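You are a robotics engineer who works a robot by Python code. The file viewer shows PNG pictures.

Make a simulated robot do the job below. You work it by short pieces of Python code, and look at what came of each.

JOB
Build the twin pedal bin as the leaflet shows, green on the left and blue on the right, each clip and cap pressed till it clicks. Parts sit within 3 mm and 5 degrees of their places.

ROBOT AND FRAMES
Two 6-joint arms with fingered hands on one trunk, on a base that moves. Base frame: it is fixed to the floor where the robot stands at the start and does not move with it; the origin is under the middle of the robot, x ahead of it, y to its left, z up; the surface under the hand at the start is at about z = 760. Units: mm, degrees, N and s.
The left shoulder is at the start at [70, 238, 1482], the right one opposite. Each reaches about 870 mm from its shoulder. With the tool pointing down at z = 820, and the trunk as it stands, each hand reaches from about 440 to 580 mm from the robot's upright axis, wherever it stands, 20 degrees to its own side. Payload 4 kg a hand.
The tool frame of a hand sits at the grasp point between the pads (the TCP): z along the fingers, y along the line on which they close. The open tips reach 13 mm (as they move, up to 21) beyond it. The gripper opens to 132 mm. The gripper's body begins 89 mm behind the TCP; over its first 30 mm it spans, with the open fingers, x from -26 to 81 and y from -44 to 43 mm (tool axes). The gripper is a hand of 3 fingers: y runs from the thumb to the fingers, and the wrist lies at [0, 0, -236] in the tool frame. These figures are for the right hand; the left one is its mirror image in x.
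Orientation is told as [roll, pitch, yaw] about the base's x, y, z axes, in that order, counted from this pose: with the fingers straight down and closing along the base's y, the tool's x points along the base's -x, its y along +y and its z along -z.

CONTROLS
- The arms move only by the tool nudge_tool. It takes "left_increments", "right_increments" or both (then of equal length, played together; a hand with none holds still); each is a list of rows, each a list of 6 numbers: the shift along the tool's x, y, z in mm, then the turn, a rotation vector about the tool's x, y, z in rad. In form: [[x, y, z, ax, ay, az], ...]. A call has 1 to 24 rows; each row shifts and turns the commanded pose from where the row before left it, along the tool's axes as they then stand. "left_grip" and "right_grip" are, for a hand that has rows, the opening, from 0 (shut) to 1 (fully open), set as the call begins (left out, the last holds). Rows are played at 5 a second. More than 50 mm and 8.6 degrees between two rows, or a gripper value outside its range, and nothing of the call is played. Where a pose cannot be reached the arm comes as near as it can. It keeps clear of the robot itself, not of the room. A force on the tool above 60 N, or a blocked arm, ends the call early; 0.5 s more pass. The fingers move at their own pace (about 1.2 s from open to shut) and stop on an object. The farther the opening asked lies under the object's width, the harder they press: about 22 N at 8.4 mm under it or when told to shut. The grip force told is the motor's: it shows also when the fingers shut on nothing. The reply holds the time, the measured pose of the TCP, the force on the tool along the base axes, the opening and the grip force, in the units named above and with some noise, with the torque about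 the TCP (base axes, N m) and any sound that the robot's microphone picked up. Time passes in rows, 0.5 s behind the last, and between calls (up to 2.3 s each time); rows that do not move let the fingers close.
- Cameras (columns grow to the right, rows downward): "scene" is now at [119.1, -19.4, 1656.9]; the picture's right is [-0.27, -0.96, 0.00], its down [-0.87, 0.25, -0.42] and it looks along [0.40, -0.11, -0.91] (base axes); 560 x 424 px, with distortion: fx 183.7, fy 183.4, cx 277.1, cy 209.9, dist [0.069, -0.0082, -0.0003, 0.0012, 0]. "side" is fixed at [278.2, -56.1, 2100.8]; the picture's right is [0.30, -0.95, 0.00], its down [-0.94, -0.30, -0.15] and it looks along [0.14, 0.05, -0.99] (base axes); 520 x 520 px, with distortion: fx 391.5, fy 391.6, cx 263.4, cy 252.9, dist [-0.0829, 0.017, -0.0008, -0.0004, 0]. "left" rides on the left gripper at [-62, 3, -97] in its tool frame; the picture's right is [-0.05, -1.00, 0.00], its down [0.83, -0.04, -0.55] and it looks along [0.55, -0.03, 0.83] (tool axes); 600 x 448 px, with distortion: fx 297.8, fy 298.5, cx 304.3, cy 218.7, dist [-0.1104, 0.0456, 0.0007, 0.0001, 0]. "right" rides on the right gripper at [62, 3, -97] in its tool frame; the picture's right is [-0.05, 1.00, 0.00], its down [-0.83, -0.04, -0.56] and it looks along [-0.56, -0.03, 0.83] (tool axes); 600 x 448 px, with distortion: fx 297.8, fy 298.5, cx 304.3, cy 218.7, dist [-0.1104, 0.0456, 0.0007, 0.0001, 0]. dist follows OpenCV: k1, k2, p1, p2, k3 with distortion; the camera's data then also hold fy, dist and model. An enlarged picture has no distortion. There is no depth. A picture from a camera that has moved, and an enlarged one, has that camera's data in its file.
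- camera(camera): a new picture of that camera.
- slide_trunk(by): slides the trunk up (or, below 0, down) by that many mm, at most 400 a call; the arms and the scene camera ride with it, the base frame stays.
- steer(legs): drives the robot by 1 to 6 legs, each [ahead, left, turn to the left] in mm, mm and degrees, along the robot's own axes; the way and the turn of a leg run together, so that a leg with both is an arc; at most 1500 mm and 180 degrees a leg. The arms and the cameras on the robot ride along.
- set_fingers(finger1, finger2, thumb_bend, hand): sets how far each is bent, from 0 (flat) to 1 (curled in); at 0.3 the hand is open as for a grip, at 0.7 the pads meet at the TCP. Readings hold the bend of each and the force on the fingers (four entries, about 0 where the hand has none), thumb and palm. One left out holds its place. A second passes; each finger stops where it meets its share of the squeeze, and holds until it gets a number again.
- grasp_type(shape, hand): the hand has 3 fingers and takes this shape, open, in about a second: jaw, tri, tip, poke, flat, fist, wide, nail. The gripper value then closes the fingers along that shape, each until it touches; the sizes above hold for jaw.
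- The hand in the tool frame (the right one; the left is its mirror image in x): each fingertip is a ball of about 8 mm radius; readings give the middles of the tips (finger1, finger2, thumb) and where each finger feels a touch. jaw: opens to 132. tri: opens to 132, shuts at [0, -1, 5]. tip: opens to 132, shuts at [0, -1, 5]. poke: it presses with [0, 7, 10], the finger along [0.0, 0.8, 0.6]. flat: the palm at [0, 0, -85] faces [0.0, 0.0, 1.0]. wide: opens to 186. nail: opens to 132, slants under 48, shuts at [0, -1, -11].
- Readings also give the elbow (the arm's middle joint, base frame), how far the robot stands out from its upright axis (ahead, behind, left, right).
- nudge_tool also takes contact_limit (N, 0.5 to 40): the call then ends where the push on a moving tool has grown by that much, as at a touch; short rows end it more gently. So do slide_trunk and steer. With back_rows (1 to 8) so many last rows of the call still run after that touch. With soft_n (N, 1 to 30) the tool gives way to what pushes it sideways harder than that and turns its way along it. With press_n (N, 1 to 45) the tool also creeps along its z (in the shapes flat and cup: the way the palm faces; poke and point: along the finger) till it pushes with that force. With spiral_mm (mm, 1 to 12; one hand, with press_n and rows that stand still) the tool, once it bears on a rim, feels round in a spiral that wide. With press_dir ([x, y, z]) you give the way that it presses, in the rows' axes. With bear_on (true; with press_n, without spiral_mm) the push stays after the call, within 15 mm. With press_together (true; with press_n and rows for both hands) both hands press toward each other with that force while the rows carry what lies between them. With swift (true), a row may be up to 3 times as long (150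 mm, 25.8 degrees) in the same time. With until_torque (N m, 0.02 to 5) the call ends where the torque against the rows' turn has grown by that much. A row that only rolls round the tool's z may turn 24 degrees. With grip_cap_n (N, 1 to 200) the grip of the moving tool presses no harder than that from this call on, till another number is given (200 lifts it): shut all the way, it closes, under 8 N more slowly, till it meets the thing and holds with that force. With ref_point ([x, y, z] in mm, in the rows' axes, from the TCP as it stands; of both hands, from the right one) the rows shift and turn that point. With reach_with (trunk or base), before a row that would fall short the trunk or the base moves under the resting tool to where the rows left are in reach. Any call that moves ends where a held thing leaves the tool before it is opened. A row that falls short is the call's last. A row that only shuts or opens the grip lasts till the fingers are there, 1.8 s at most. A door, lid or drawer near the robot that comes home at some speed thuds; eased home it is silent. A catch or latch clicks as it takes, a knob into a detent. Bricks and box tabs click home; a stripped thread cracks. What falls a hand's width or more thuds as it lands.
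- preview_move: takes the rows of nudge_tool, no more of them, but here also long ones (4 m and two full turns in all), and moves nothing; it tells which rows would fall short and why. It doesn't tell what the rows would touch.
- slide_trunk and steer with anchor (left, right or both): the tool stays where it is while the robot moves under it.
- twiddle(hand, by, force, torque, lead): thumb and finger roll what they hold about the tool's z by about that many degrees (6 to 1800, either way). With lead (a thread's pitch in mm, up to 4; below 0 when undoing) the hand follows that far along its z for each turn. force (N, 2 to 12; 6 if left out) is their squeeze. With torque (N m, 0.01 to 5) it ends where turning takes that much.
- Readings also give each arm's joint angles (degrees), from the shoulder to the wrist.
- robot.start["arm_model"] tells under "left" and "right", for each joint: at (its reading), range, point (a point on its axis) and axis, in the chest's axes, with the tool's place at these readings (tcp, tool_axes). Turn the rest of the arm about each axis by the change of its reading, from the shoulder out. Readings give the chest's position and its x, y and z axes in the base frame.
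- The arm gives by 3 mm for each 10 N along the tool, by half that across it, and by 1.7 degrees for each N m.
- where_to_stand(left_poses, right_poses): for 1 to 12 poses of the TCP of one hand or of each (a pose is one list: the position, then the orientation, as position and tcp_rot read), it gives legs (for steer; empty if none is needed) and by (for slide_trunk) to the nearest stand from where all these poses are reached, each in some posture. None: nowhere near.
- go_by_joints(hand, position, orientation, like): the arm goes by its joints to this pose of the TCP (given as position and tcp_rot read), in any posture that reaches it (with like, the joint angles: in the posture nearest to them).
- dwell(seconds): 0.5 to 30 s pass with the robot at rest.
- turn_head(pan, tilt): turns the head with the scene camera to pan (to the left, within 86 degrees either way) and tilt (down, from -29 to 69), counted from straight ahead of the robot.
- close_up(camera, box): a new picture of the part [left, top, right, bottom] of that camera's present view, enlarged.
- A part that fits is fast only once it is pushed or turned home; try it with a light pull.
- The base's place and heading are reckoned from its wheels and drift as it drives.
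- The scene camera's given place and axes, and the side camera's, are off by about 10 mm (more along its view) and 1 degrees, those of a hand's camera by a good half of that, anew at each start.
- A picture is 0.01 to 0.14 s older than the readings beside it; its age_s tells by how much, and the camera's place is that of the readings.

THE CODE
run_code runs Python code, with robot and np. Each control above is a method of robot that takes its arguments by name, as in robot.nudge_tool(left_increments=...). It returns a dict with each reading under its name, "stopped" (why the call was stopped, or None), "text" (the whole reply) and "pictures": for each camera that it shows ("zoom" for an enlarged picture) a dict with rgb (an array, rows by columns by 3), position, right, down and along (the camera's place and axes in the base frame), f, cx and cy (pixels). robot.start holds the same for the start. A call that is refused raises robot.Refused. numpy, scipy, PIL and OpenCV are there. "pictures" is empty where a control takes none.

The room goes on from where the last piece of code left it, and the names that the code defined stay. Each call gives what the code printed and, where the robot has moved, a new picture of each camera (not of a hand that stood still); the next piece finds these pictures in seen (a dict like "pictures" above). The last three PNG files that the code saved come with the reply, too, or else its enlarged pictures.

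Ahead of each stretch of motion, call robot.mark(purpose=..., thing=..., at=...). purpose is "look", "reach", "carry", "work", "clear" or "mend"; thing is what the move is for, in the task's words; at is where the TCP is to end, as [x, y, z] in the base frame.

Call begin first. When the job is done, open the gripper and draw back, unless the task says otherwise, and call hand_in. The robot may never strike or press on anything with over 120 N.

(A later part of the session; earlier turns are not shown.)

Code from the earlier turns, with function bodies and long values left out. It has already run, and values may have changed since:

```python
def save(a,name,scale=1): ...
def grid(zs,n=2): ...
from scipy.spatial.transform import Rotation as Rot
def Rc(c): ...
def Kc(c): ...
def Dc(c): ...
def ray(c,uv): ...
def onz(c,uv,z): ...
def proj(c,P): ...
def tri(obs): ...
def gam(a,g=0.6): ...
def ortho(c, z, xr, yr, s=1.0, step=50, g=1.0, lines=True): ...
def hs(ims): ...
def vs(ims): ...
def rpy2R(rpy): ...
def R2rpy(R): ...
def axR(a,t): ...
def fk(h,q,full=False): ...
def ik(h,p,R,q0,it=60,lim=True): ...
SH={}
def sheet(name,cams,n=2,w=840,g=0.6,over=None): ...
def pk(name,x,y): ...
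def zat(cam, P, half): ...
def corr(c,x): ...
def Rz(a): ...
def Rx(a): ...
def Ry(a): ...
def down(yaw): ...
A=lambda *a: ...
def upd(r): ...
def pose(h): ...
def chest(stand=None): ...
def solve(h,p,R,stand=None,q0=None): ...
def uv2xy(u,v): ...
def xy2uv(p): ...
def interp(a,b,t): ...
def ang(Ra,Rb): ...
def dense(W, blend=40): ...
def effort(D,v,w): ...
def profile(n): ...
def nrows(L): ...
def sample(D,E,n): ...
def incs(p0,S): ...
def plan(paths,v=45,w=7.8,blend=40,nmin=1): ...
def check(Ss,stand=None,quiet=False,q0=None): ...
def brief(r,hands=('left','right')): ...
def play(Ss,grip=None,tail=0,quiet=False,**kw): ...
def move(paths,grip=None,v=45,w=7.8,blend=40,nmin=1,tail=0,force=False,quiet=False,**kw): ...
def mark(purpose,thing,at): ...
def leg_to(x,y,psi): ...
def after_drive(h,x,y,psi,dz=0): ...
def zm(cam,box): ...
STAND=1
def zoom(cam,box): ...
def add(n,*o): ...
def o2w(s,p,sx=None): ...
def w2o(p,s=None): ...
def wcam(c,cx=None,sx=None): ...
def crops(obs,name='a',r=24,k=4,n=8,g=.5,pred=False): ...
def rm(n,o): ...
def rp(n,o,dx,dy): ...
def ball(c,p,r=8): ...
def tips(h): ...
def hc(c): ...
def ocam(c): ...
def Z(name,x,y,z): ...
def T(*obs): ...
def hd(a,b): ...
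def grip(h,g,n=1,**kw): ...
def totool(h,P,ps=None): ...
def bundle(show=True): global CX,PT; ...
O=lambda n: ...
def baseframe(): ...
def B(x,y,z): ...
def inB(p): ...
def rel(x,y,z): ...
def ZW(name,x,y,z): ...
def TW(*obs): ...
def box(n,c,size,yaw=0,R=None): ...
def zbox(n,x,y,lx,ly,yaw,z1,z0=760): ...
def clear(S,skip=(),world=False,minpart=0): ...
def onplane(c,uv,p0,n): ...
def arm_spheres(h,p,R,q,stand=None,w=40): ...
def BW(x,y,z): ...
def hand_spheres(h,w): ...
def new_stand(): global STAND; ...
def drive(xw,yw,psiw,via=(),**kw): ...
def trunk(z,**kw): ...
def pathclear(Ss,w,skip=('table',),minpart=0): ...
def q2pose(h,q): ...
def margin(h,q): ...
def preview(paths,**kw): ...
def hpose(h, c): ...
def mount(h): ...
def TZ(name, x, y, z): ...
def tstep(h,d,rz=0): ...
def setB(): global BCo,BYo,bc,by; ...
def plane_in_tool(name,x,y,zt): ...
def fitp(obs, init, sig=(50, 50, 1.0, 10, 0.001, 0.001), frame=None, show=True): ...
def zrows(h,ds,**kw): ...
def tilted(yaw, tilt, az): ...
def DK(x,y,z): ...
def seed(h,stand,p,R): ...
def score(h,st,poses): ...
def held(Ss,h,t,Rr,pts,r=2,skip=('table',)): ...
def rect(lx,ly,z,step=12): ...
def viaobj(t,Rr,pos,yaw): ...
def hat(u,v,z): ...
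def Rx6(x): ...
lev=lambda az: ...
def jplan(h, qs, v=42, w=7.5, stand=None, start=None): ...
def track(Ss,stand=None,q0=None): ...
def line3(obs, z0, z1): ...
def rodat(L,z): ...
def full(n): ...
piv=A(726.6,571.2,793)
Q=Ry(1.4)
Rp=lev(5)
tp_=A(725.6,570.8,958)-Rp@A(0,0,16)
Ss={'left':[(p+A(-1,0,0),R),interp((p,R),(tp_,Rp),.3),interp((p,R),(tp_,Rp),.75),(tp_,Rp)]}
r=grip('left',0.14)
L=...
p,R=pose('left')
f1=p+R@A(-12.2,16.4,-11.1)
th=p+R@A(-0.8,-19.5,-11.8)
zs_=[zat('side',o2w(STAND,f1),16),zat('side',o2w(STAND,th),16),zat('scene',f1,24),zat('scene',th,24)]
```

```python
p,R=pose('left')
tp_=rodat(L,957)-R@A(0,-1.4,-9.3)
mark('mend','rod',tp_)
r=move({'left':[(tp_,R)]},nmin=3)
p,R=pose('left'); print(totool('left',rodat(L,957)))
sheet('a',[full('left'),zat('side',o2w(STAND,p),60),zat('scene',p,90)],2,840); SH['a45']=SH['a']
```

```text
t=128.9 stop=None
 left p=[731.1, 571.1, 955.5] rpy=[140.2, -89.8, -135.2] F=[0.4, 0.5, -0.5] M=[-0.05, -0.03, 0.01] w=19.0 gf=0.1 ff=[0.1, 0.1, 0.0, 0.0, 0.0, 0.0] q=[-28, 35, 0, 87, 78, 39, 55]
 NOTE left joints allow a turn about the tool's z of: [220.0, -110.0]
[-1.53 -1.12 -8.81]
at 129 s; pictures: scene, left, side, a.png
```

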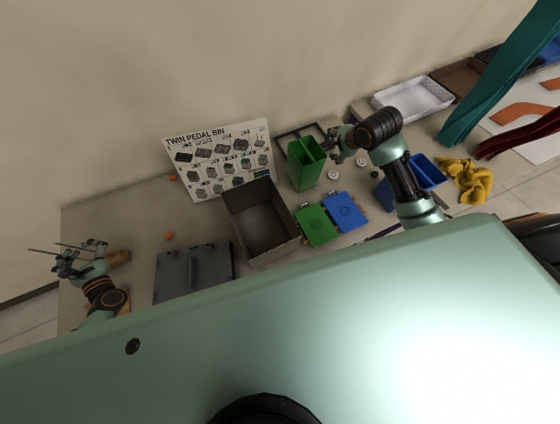

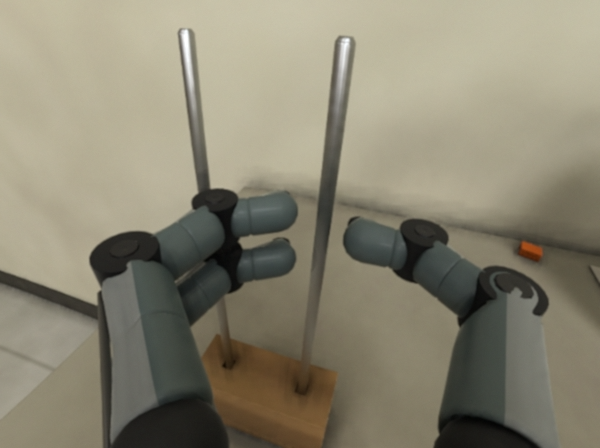

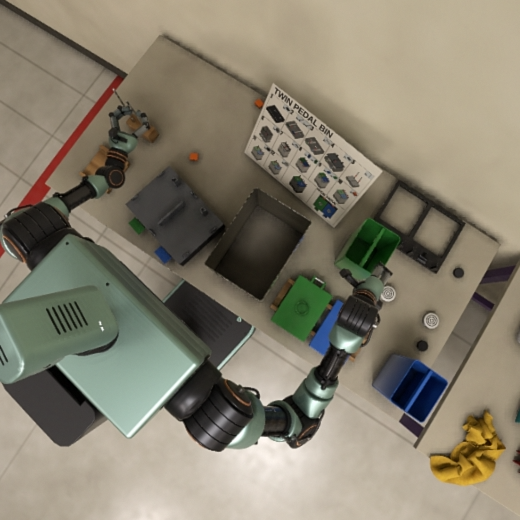

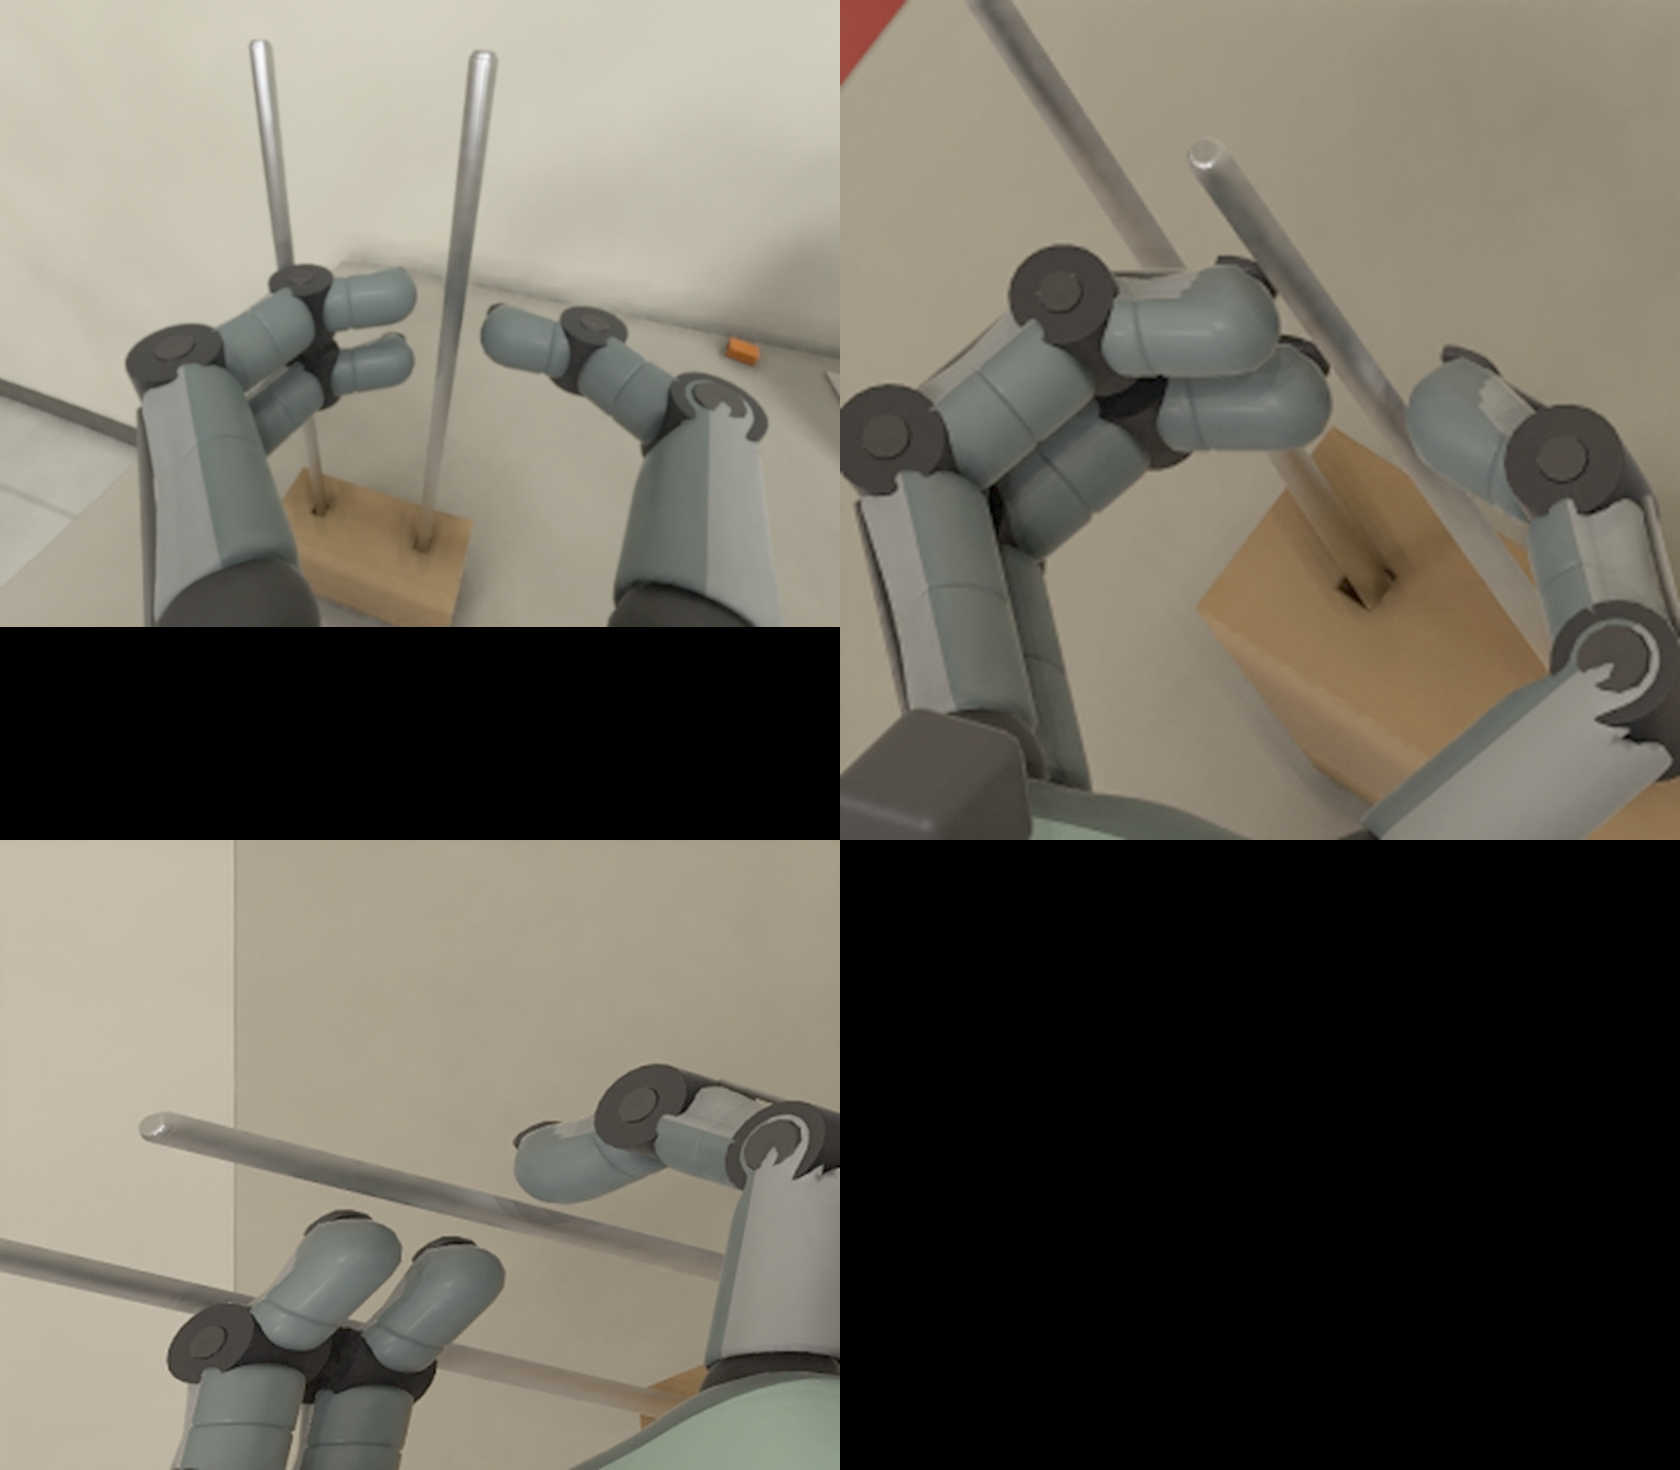

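```python
mark('mend','rod',pose('left')[0])
r=grip('left',0,1,grip_cap_n=6); print(r['left_touch'])
p,R=pose('left')
c1=[full('left'),zat('side',o2w(STAND,p),60)]
r=upd(robot.dwell(seconds=2)); brief(r,['left']); print(r['left_fingertips'])
sheet('a',c1+[full('left'),zat('side',o2w(STAND,p),60)],2,840); SH['a46']=SH['a']
```

```text
t=131.0 stop=None
 left p=[731.5, 571.7, 956.7] rpy=[154.0, -90.0, -148.9] F=[0.6, 0.2, 0.3] M=[-0.04, 0.06, 0.03] w=1.2 gf=5.9 ff=[2.8, 2.0, 0.0, 0.0, 4.6, 0.0] q=[-28, 35, 0, 87, 78, 39, 55]
 NOTE left_mean force: [0.26, -0.03, -0.06] | left_touch: [[-11.6, 0.8, -10.2], [12.1, 0.8, -9.0], [-0.5, -4.1, -10.2]] | right_mean force: [-0.03, -0.01, -0.01] | left joints allow a turn about the tool's z of: [220.0, -110.0]
  tips [[-11.6, 6.2, -11.4], [11.7, 7.2, -11.5], [0.2, -10.8, -12.4]] bend [0.75, 0.75, 0.88]
[[-11.6, 0.8, -10.2], [12.1, 0.8, -9.0], [-0.5, -4.1, -10.2]]
t=133.0 stop=None
 left p=[731.1, 571.5, 956.6] rpy=[140.8, -90.0, -135.8] F=[0.6, 0.5, -0.6] M=[0.03, 0.0, 0.04] w=0.8 gf=5.7 ff=[2.7, 1.9, 0.1, 0.1, 4.3, 0.0] q=[-28, 35, 0, 87, 78, 39, 55]
 NOTE left_mean force: [-0.02, 0.44, 0.2] | left_touch: [[-11.0, 1.4, -9.6], [11.8, 1.4, -9.3], [0.0, -3.6, -9.8]] | right_mean force: [0.06, -0.13, 0.05]
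[[-11.6, 6.2, -11.4], [12.3, 7.3, -10.4], [0.2, -10.8, -12.4]]
at 133 s; pictures: scene, left, side, a.png
```

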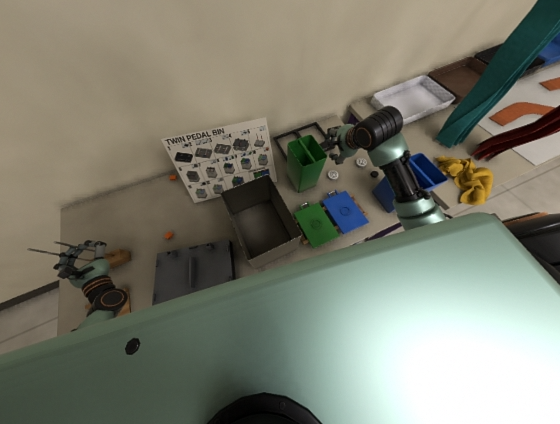

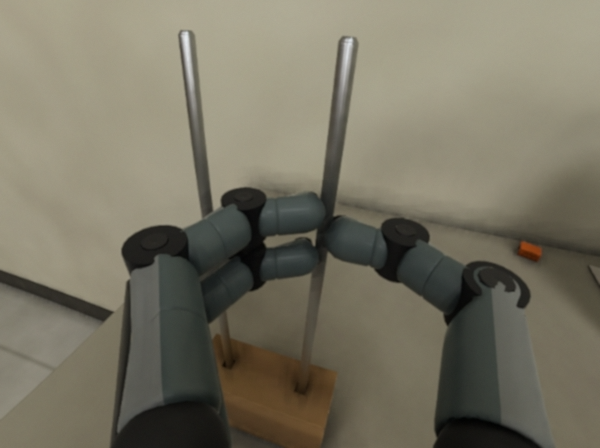

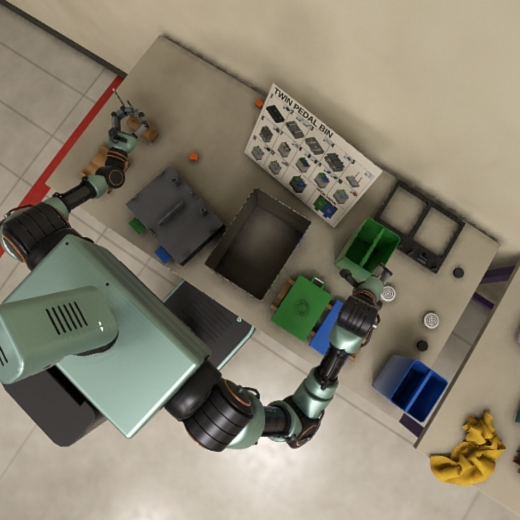

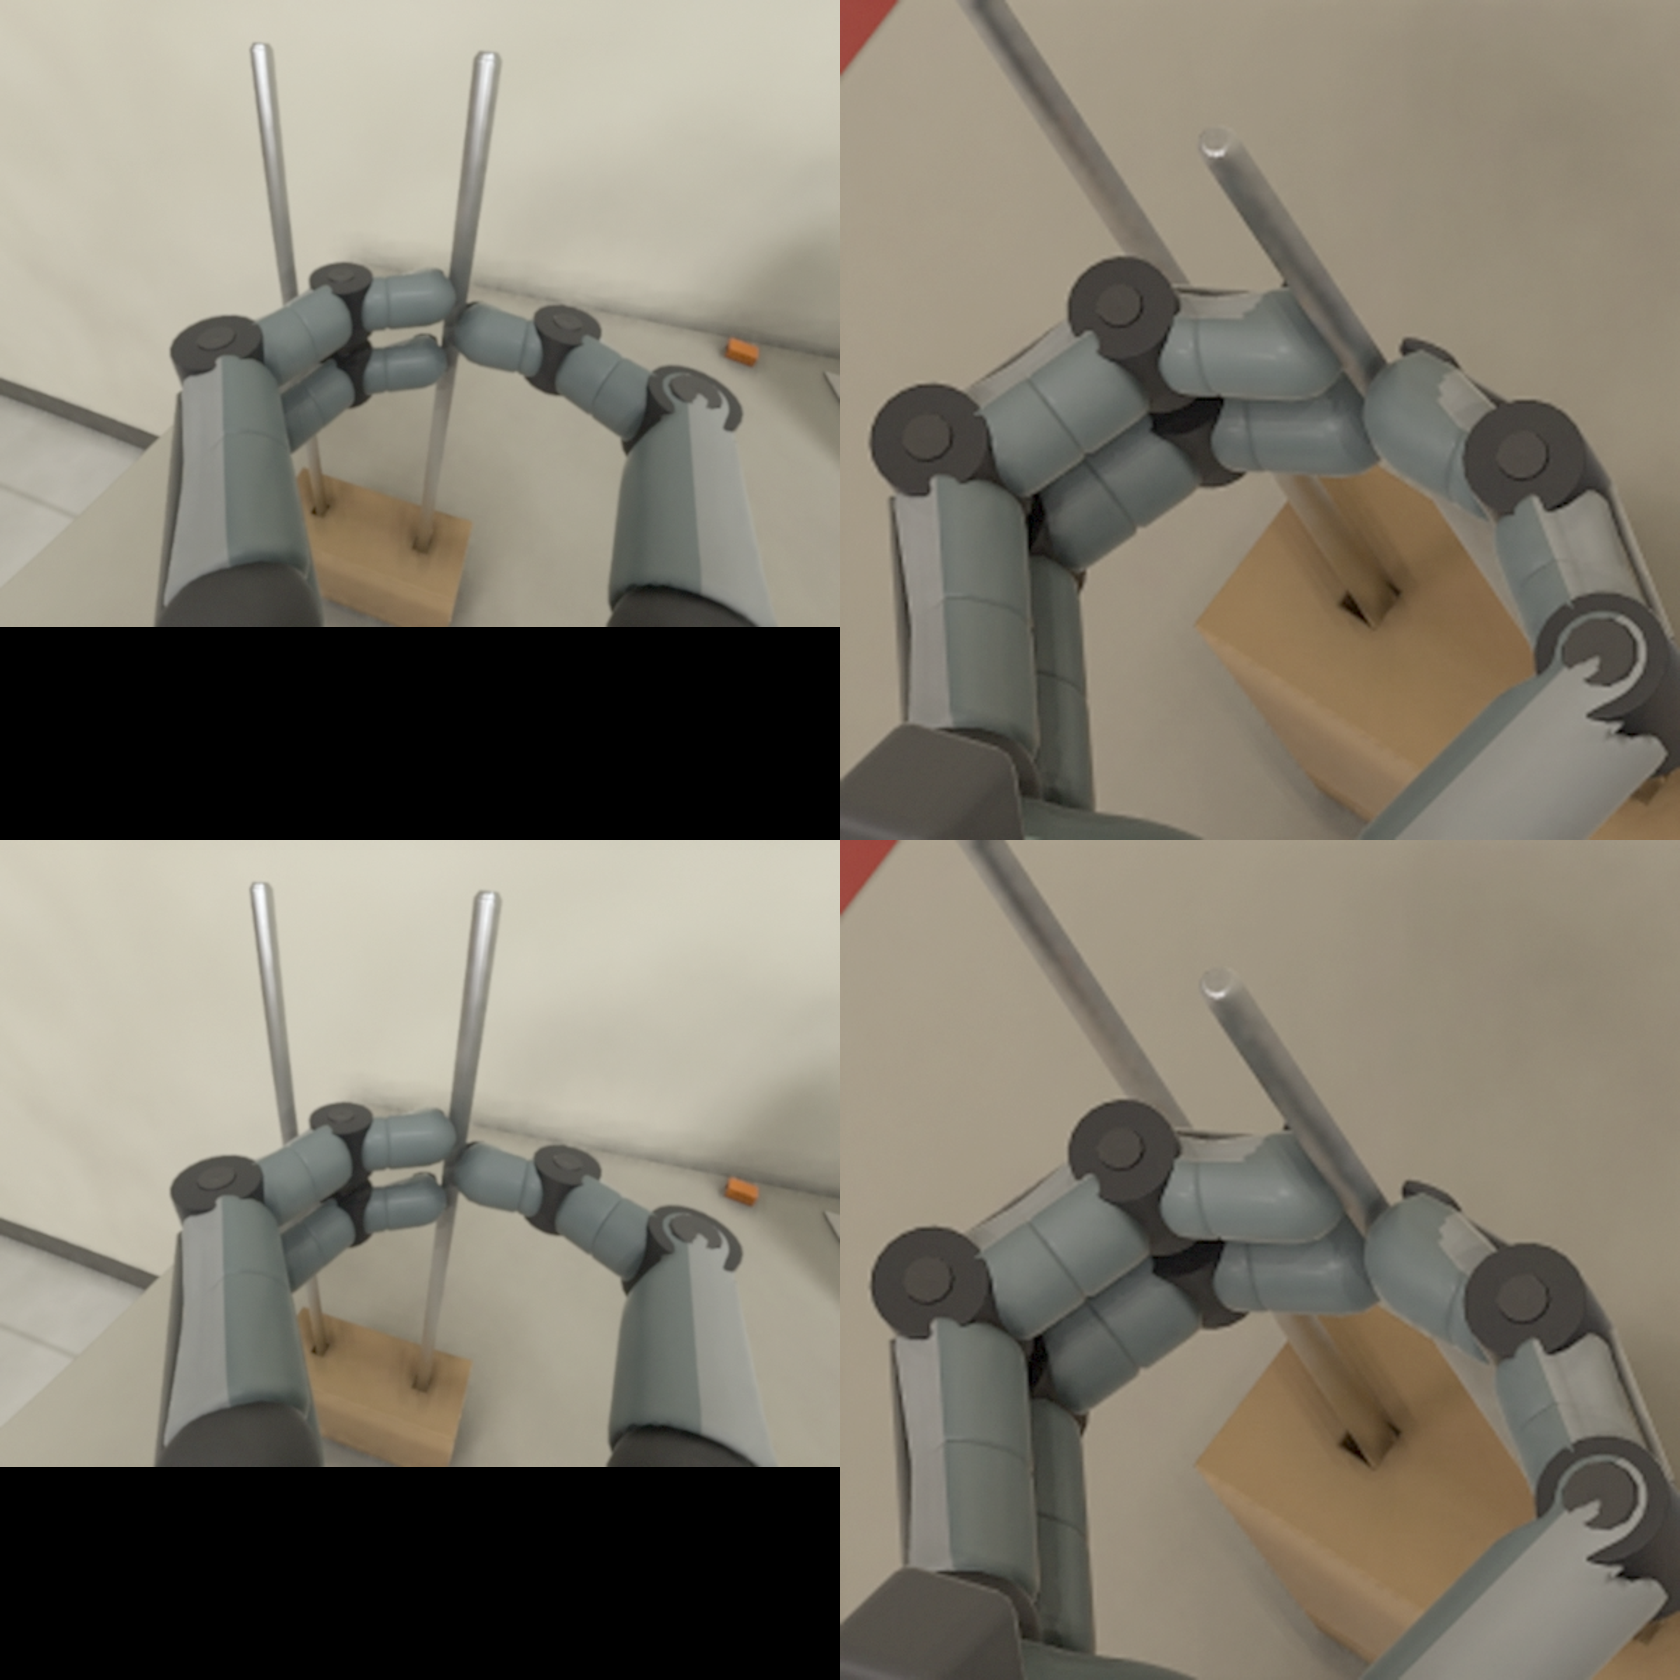

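```python
p,R=pose('left'); piv=A(727,571.2,793); Q=Ry(1.2)@Rx(-0.5)
mark('carry','rod',p+A(3,1,108))
r=move({'left':[(piv+Q@(p-piv),Q@R)]},nmin=2); print(r['left_fingertips'])
if np.linalg.norm(r['left_force'])<2.5:
    r=trunk(1492,contact_limit=3); brief(r,['left']); print(r['left_fingertips'])
p,R=pose('left')
sheet('a',[full('left'),zm('left',[230,320,390,440]),zat('side',o2w(STAND,p+A(0,0,-70)),110),zat('scene',p+A(0,0,-70),170)],2,840); SH['a47']=SH['a']
```

```text
t=133.8 stop=None
 left p=[734.6, 572.8, 957.0] rpy=[-20.6, -88.6, 25.6] F=[0.7, -0.5, -0.3] M=[0.01, 0.0, 0.01] w=0.7 gf=6.0 ff=[3.1, 1.8, 0.0, 0.1, 4.9, 0.1] q=[-28, 36, 0, 88, 81, 38, 53]
 NOTE left_touch: [[-11.2, 1.5, -9.6], [11.8, 1.0, -8.9], [0.0, -4.7, -9.8]] | left joints allow a turn about the tool's z of: [220.0, -120.0]
[[-11.6, 6.2, -11.4], [12.3, 7.3, -10.4], [0.2, -10.8, -12.4]]
chest [114.1, 221.5, 1489.7] None
t=140.9 stop=None
 left p=[734.0, 572.3, 1064.0] rpy=[-20.8, -88.6, 25.8] F=[-0.4, 0.5, -0.5] M=[-0.01, -0.02, 0.0] w=0.2 gf=6.2 ff=[3.5, 1.6, 0.0, 0.0, 4.4, 0.0] q=[-29, 36, 0, 88, 82, 38, 53]
 NOTE left_touch: [[-9.5, -0.2, -5.9], [11.8, 1.2, -6.1], [-1.0, -4.3, -7.7]]
[[-12.7, 6.6, -13.1], [11.9, 7.0, -10.1], [-0.2, -9.8, -11.3]]
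at 141 s; pictures: scene, right, left, side, a.png
```

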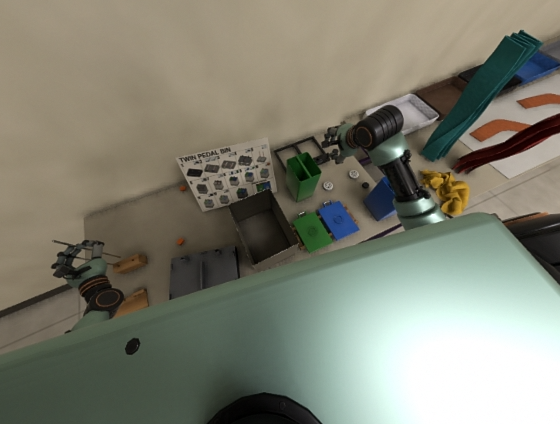

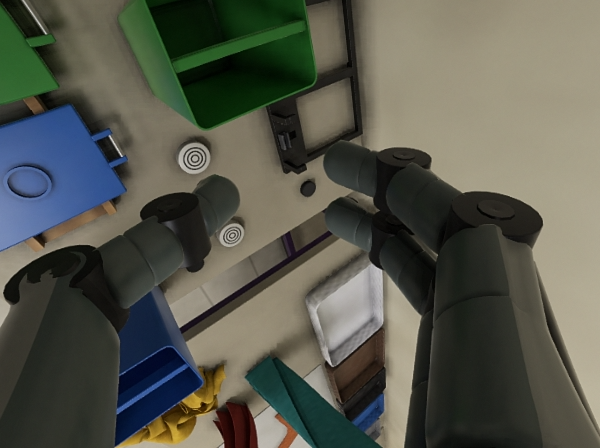

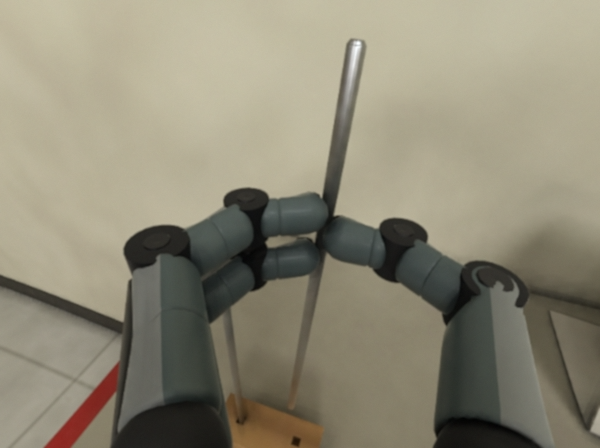

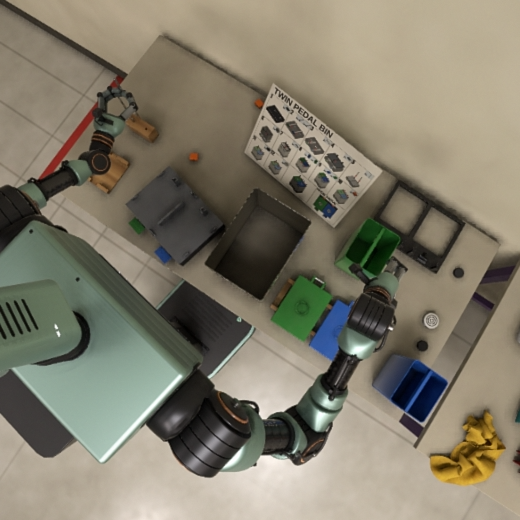

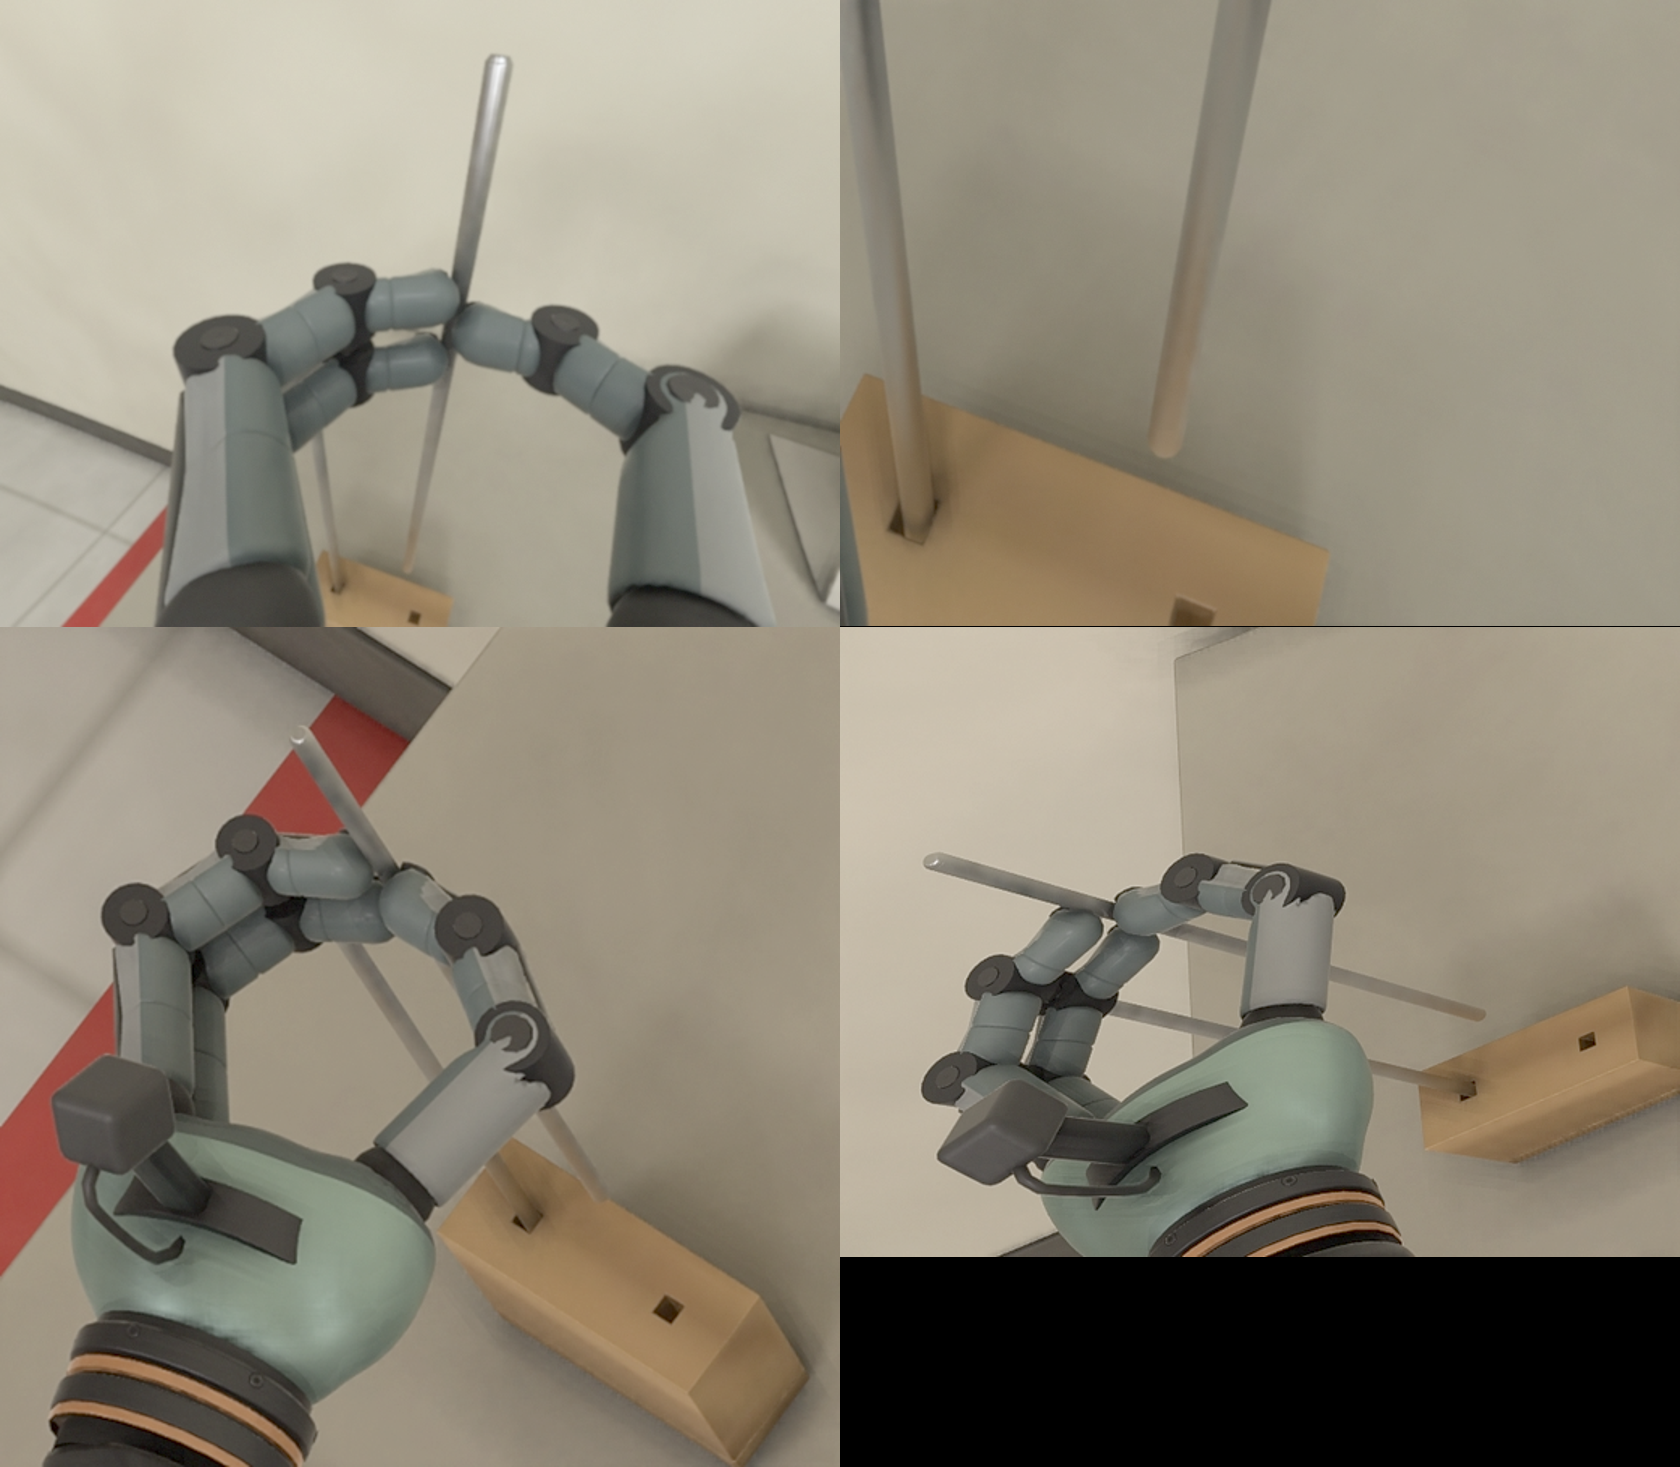

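```python
p,R=pose('left')
top,e=T(('a47',499,60),('a47',300,737),('a47',932,861)); print('top',top,np.round(e,1),totool('left',top))
bot,e=T(('a47',1165,442),('a47',600,1193),('a47',1479,1016)); print('bot',bot,np.round(e,1),totool('left',bot))
print(np.linalg.norm(top-bot),totool('left',rodat([bot,top],p[2])))
print('hole',T(('a47',1193,614),('a47',668,1310),('a47',1587,1041)))
g_=p+R@A(0,-1.5,-8)
sheet('a',[zm('left',[275,180,375,280]),zat('side',o2w(STAND,g_),30),zat('scene',g_,40)],2,840,0.5); SH['a48']=SH['a']
```

```text
top [ 726.42  567.24 1132.83] [0.7 0.2 0.7] [-68.59  -4.98  -9.56]
bot [732.91 578.54 879.58] [1.4 0.9 0.5] [184.32   7.91   3.67]
253.58788009521922 [ 0.15 -1.47 -5.96]
hole (array([726.08, 571.2 , 822.71]), [0.518617914166047, 0.5211906138142868, 0.061244379874457695])
at 141 s; pictures: a.png
```

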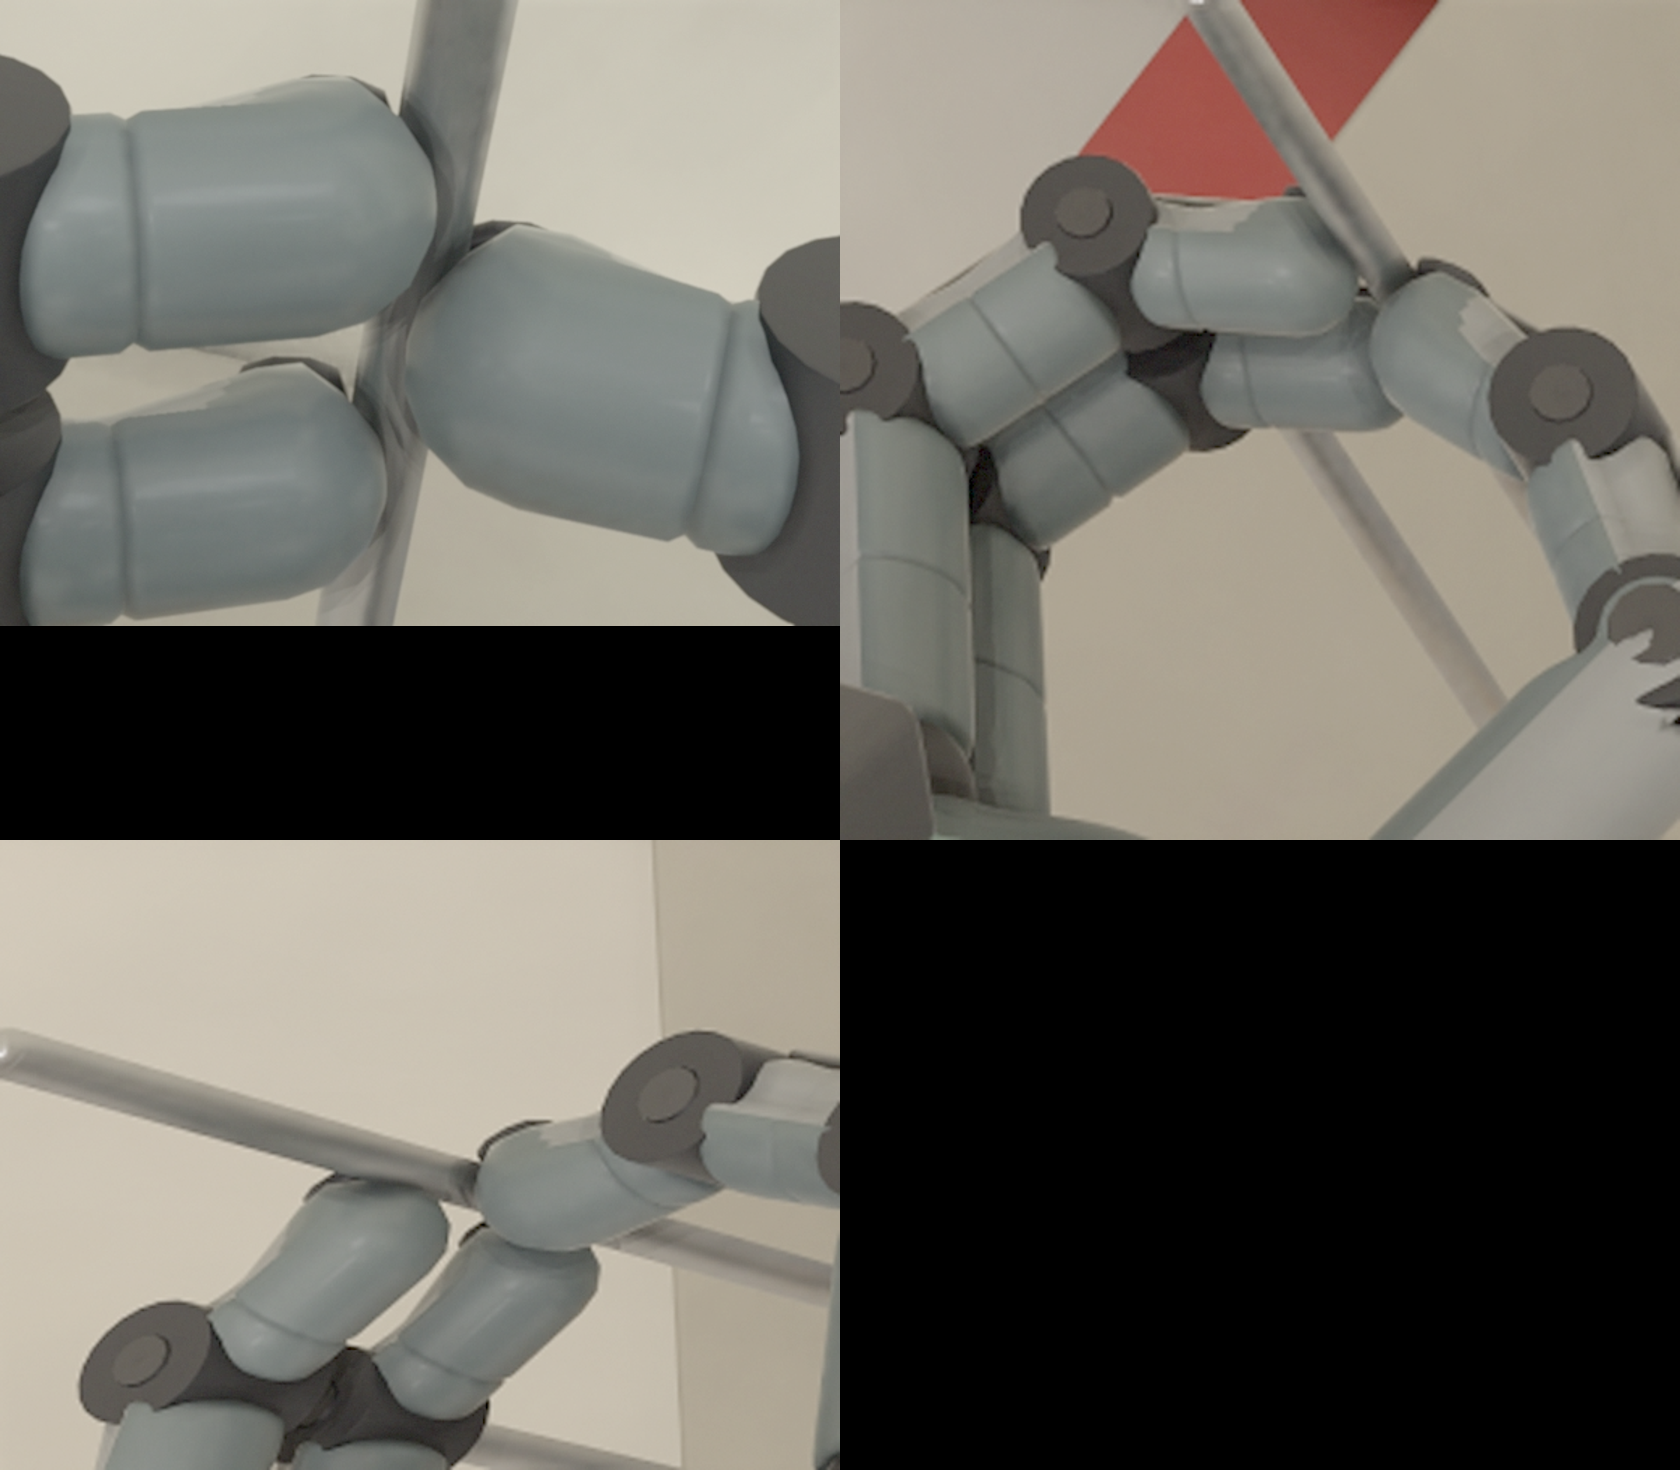

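```python
p,R=pose('left')
def upright(R,d):
    v=R@d; v/=np.linalg.norm(v); ax=np.cross(v,A(0,0,-1)); s=np.linalg.norm(ax)
    return Rot.from_rotvec(ax/max(s,1e-9)*np.arcsin(s)).as_matrix()@R
RT,RB=totool('left',top),totool('left',bot)
R2=upright(R,RB-RT); gp=A(0,-1.5,-6)
r=move({'left':[(p+R@gp-R2@gp,R2)]},nmin=1); print(r['left_fingertips'])
p,R=pose('left'); g_=p+R@A(0,-1.5,-8)
sheet('a',[zm('left',[275,180,375,280]),zm('left',[230,320,390,440]),zm('left',[280,10,440,130]),zat('side',o2w(STAND,g_),30)],2,840,0.5); SH['a49']=SH['a']
```

```text
t=141.6 stop=None
 left p=[734.0, 571.8, 1064.3] rpy=[-44.7, -85.9, 49.6] F=[-1.0, 0.0, 0.0] M=[-0.01, -0.02, -0.03] w=0.2 gf=6.0 ff=[3.5, 1.7, 0.1, 0.0, 4.4, 0.1] q=[-29, 37, 0, 90, 86, 37, 52]
 NOTE left_touch: [[-9.5, -1.1, -5.6], [11.8, 0.8, -7.1], [0.8, -3.3, -7.1]] | left joints allow a turn about the tool's z of: [220.0, -120.0]
[[-12.7, 6.6, -13.1], [11.9, 7.0, -10.1], [-0.2, -9.8, -11.3]]
at 142 s; pictures: scene, left, side, a.png
```

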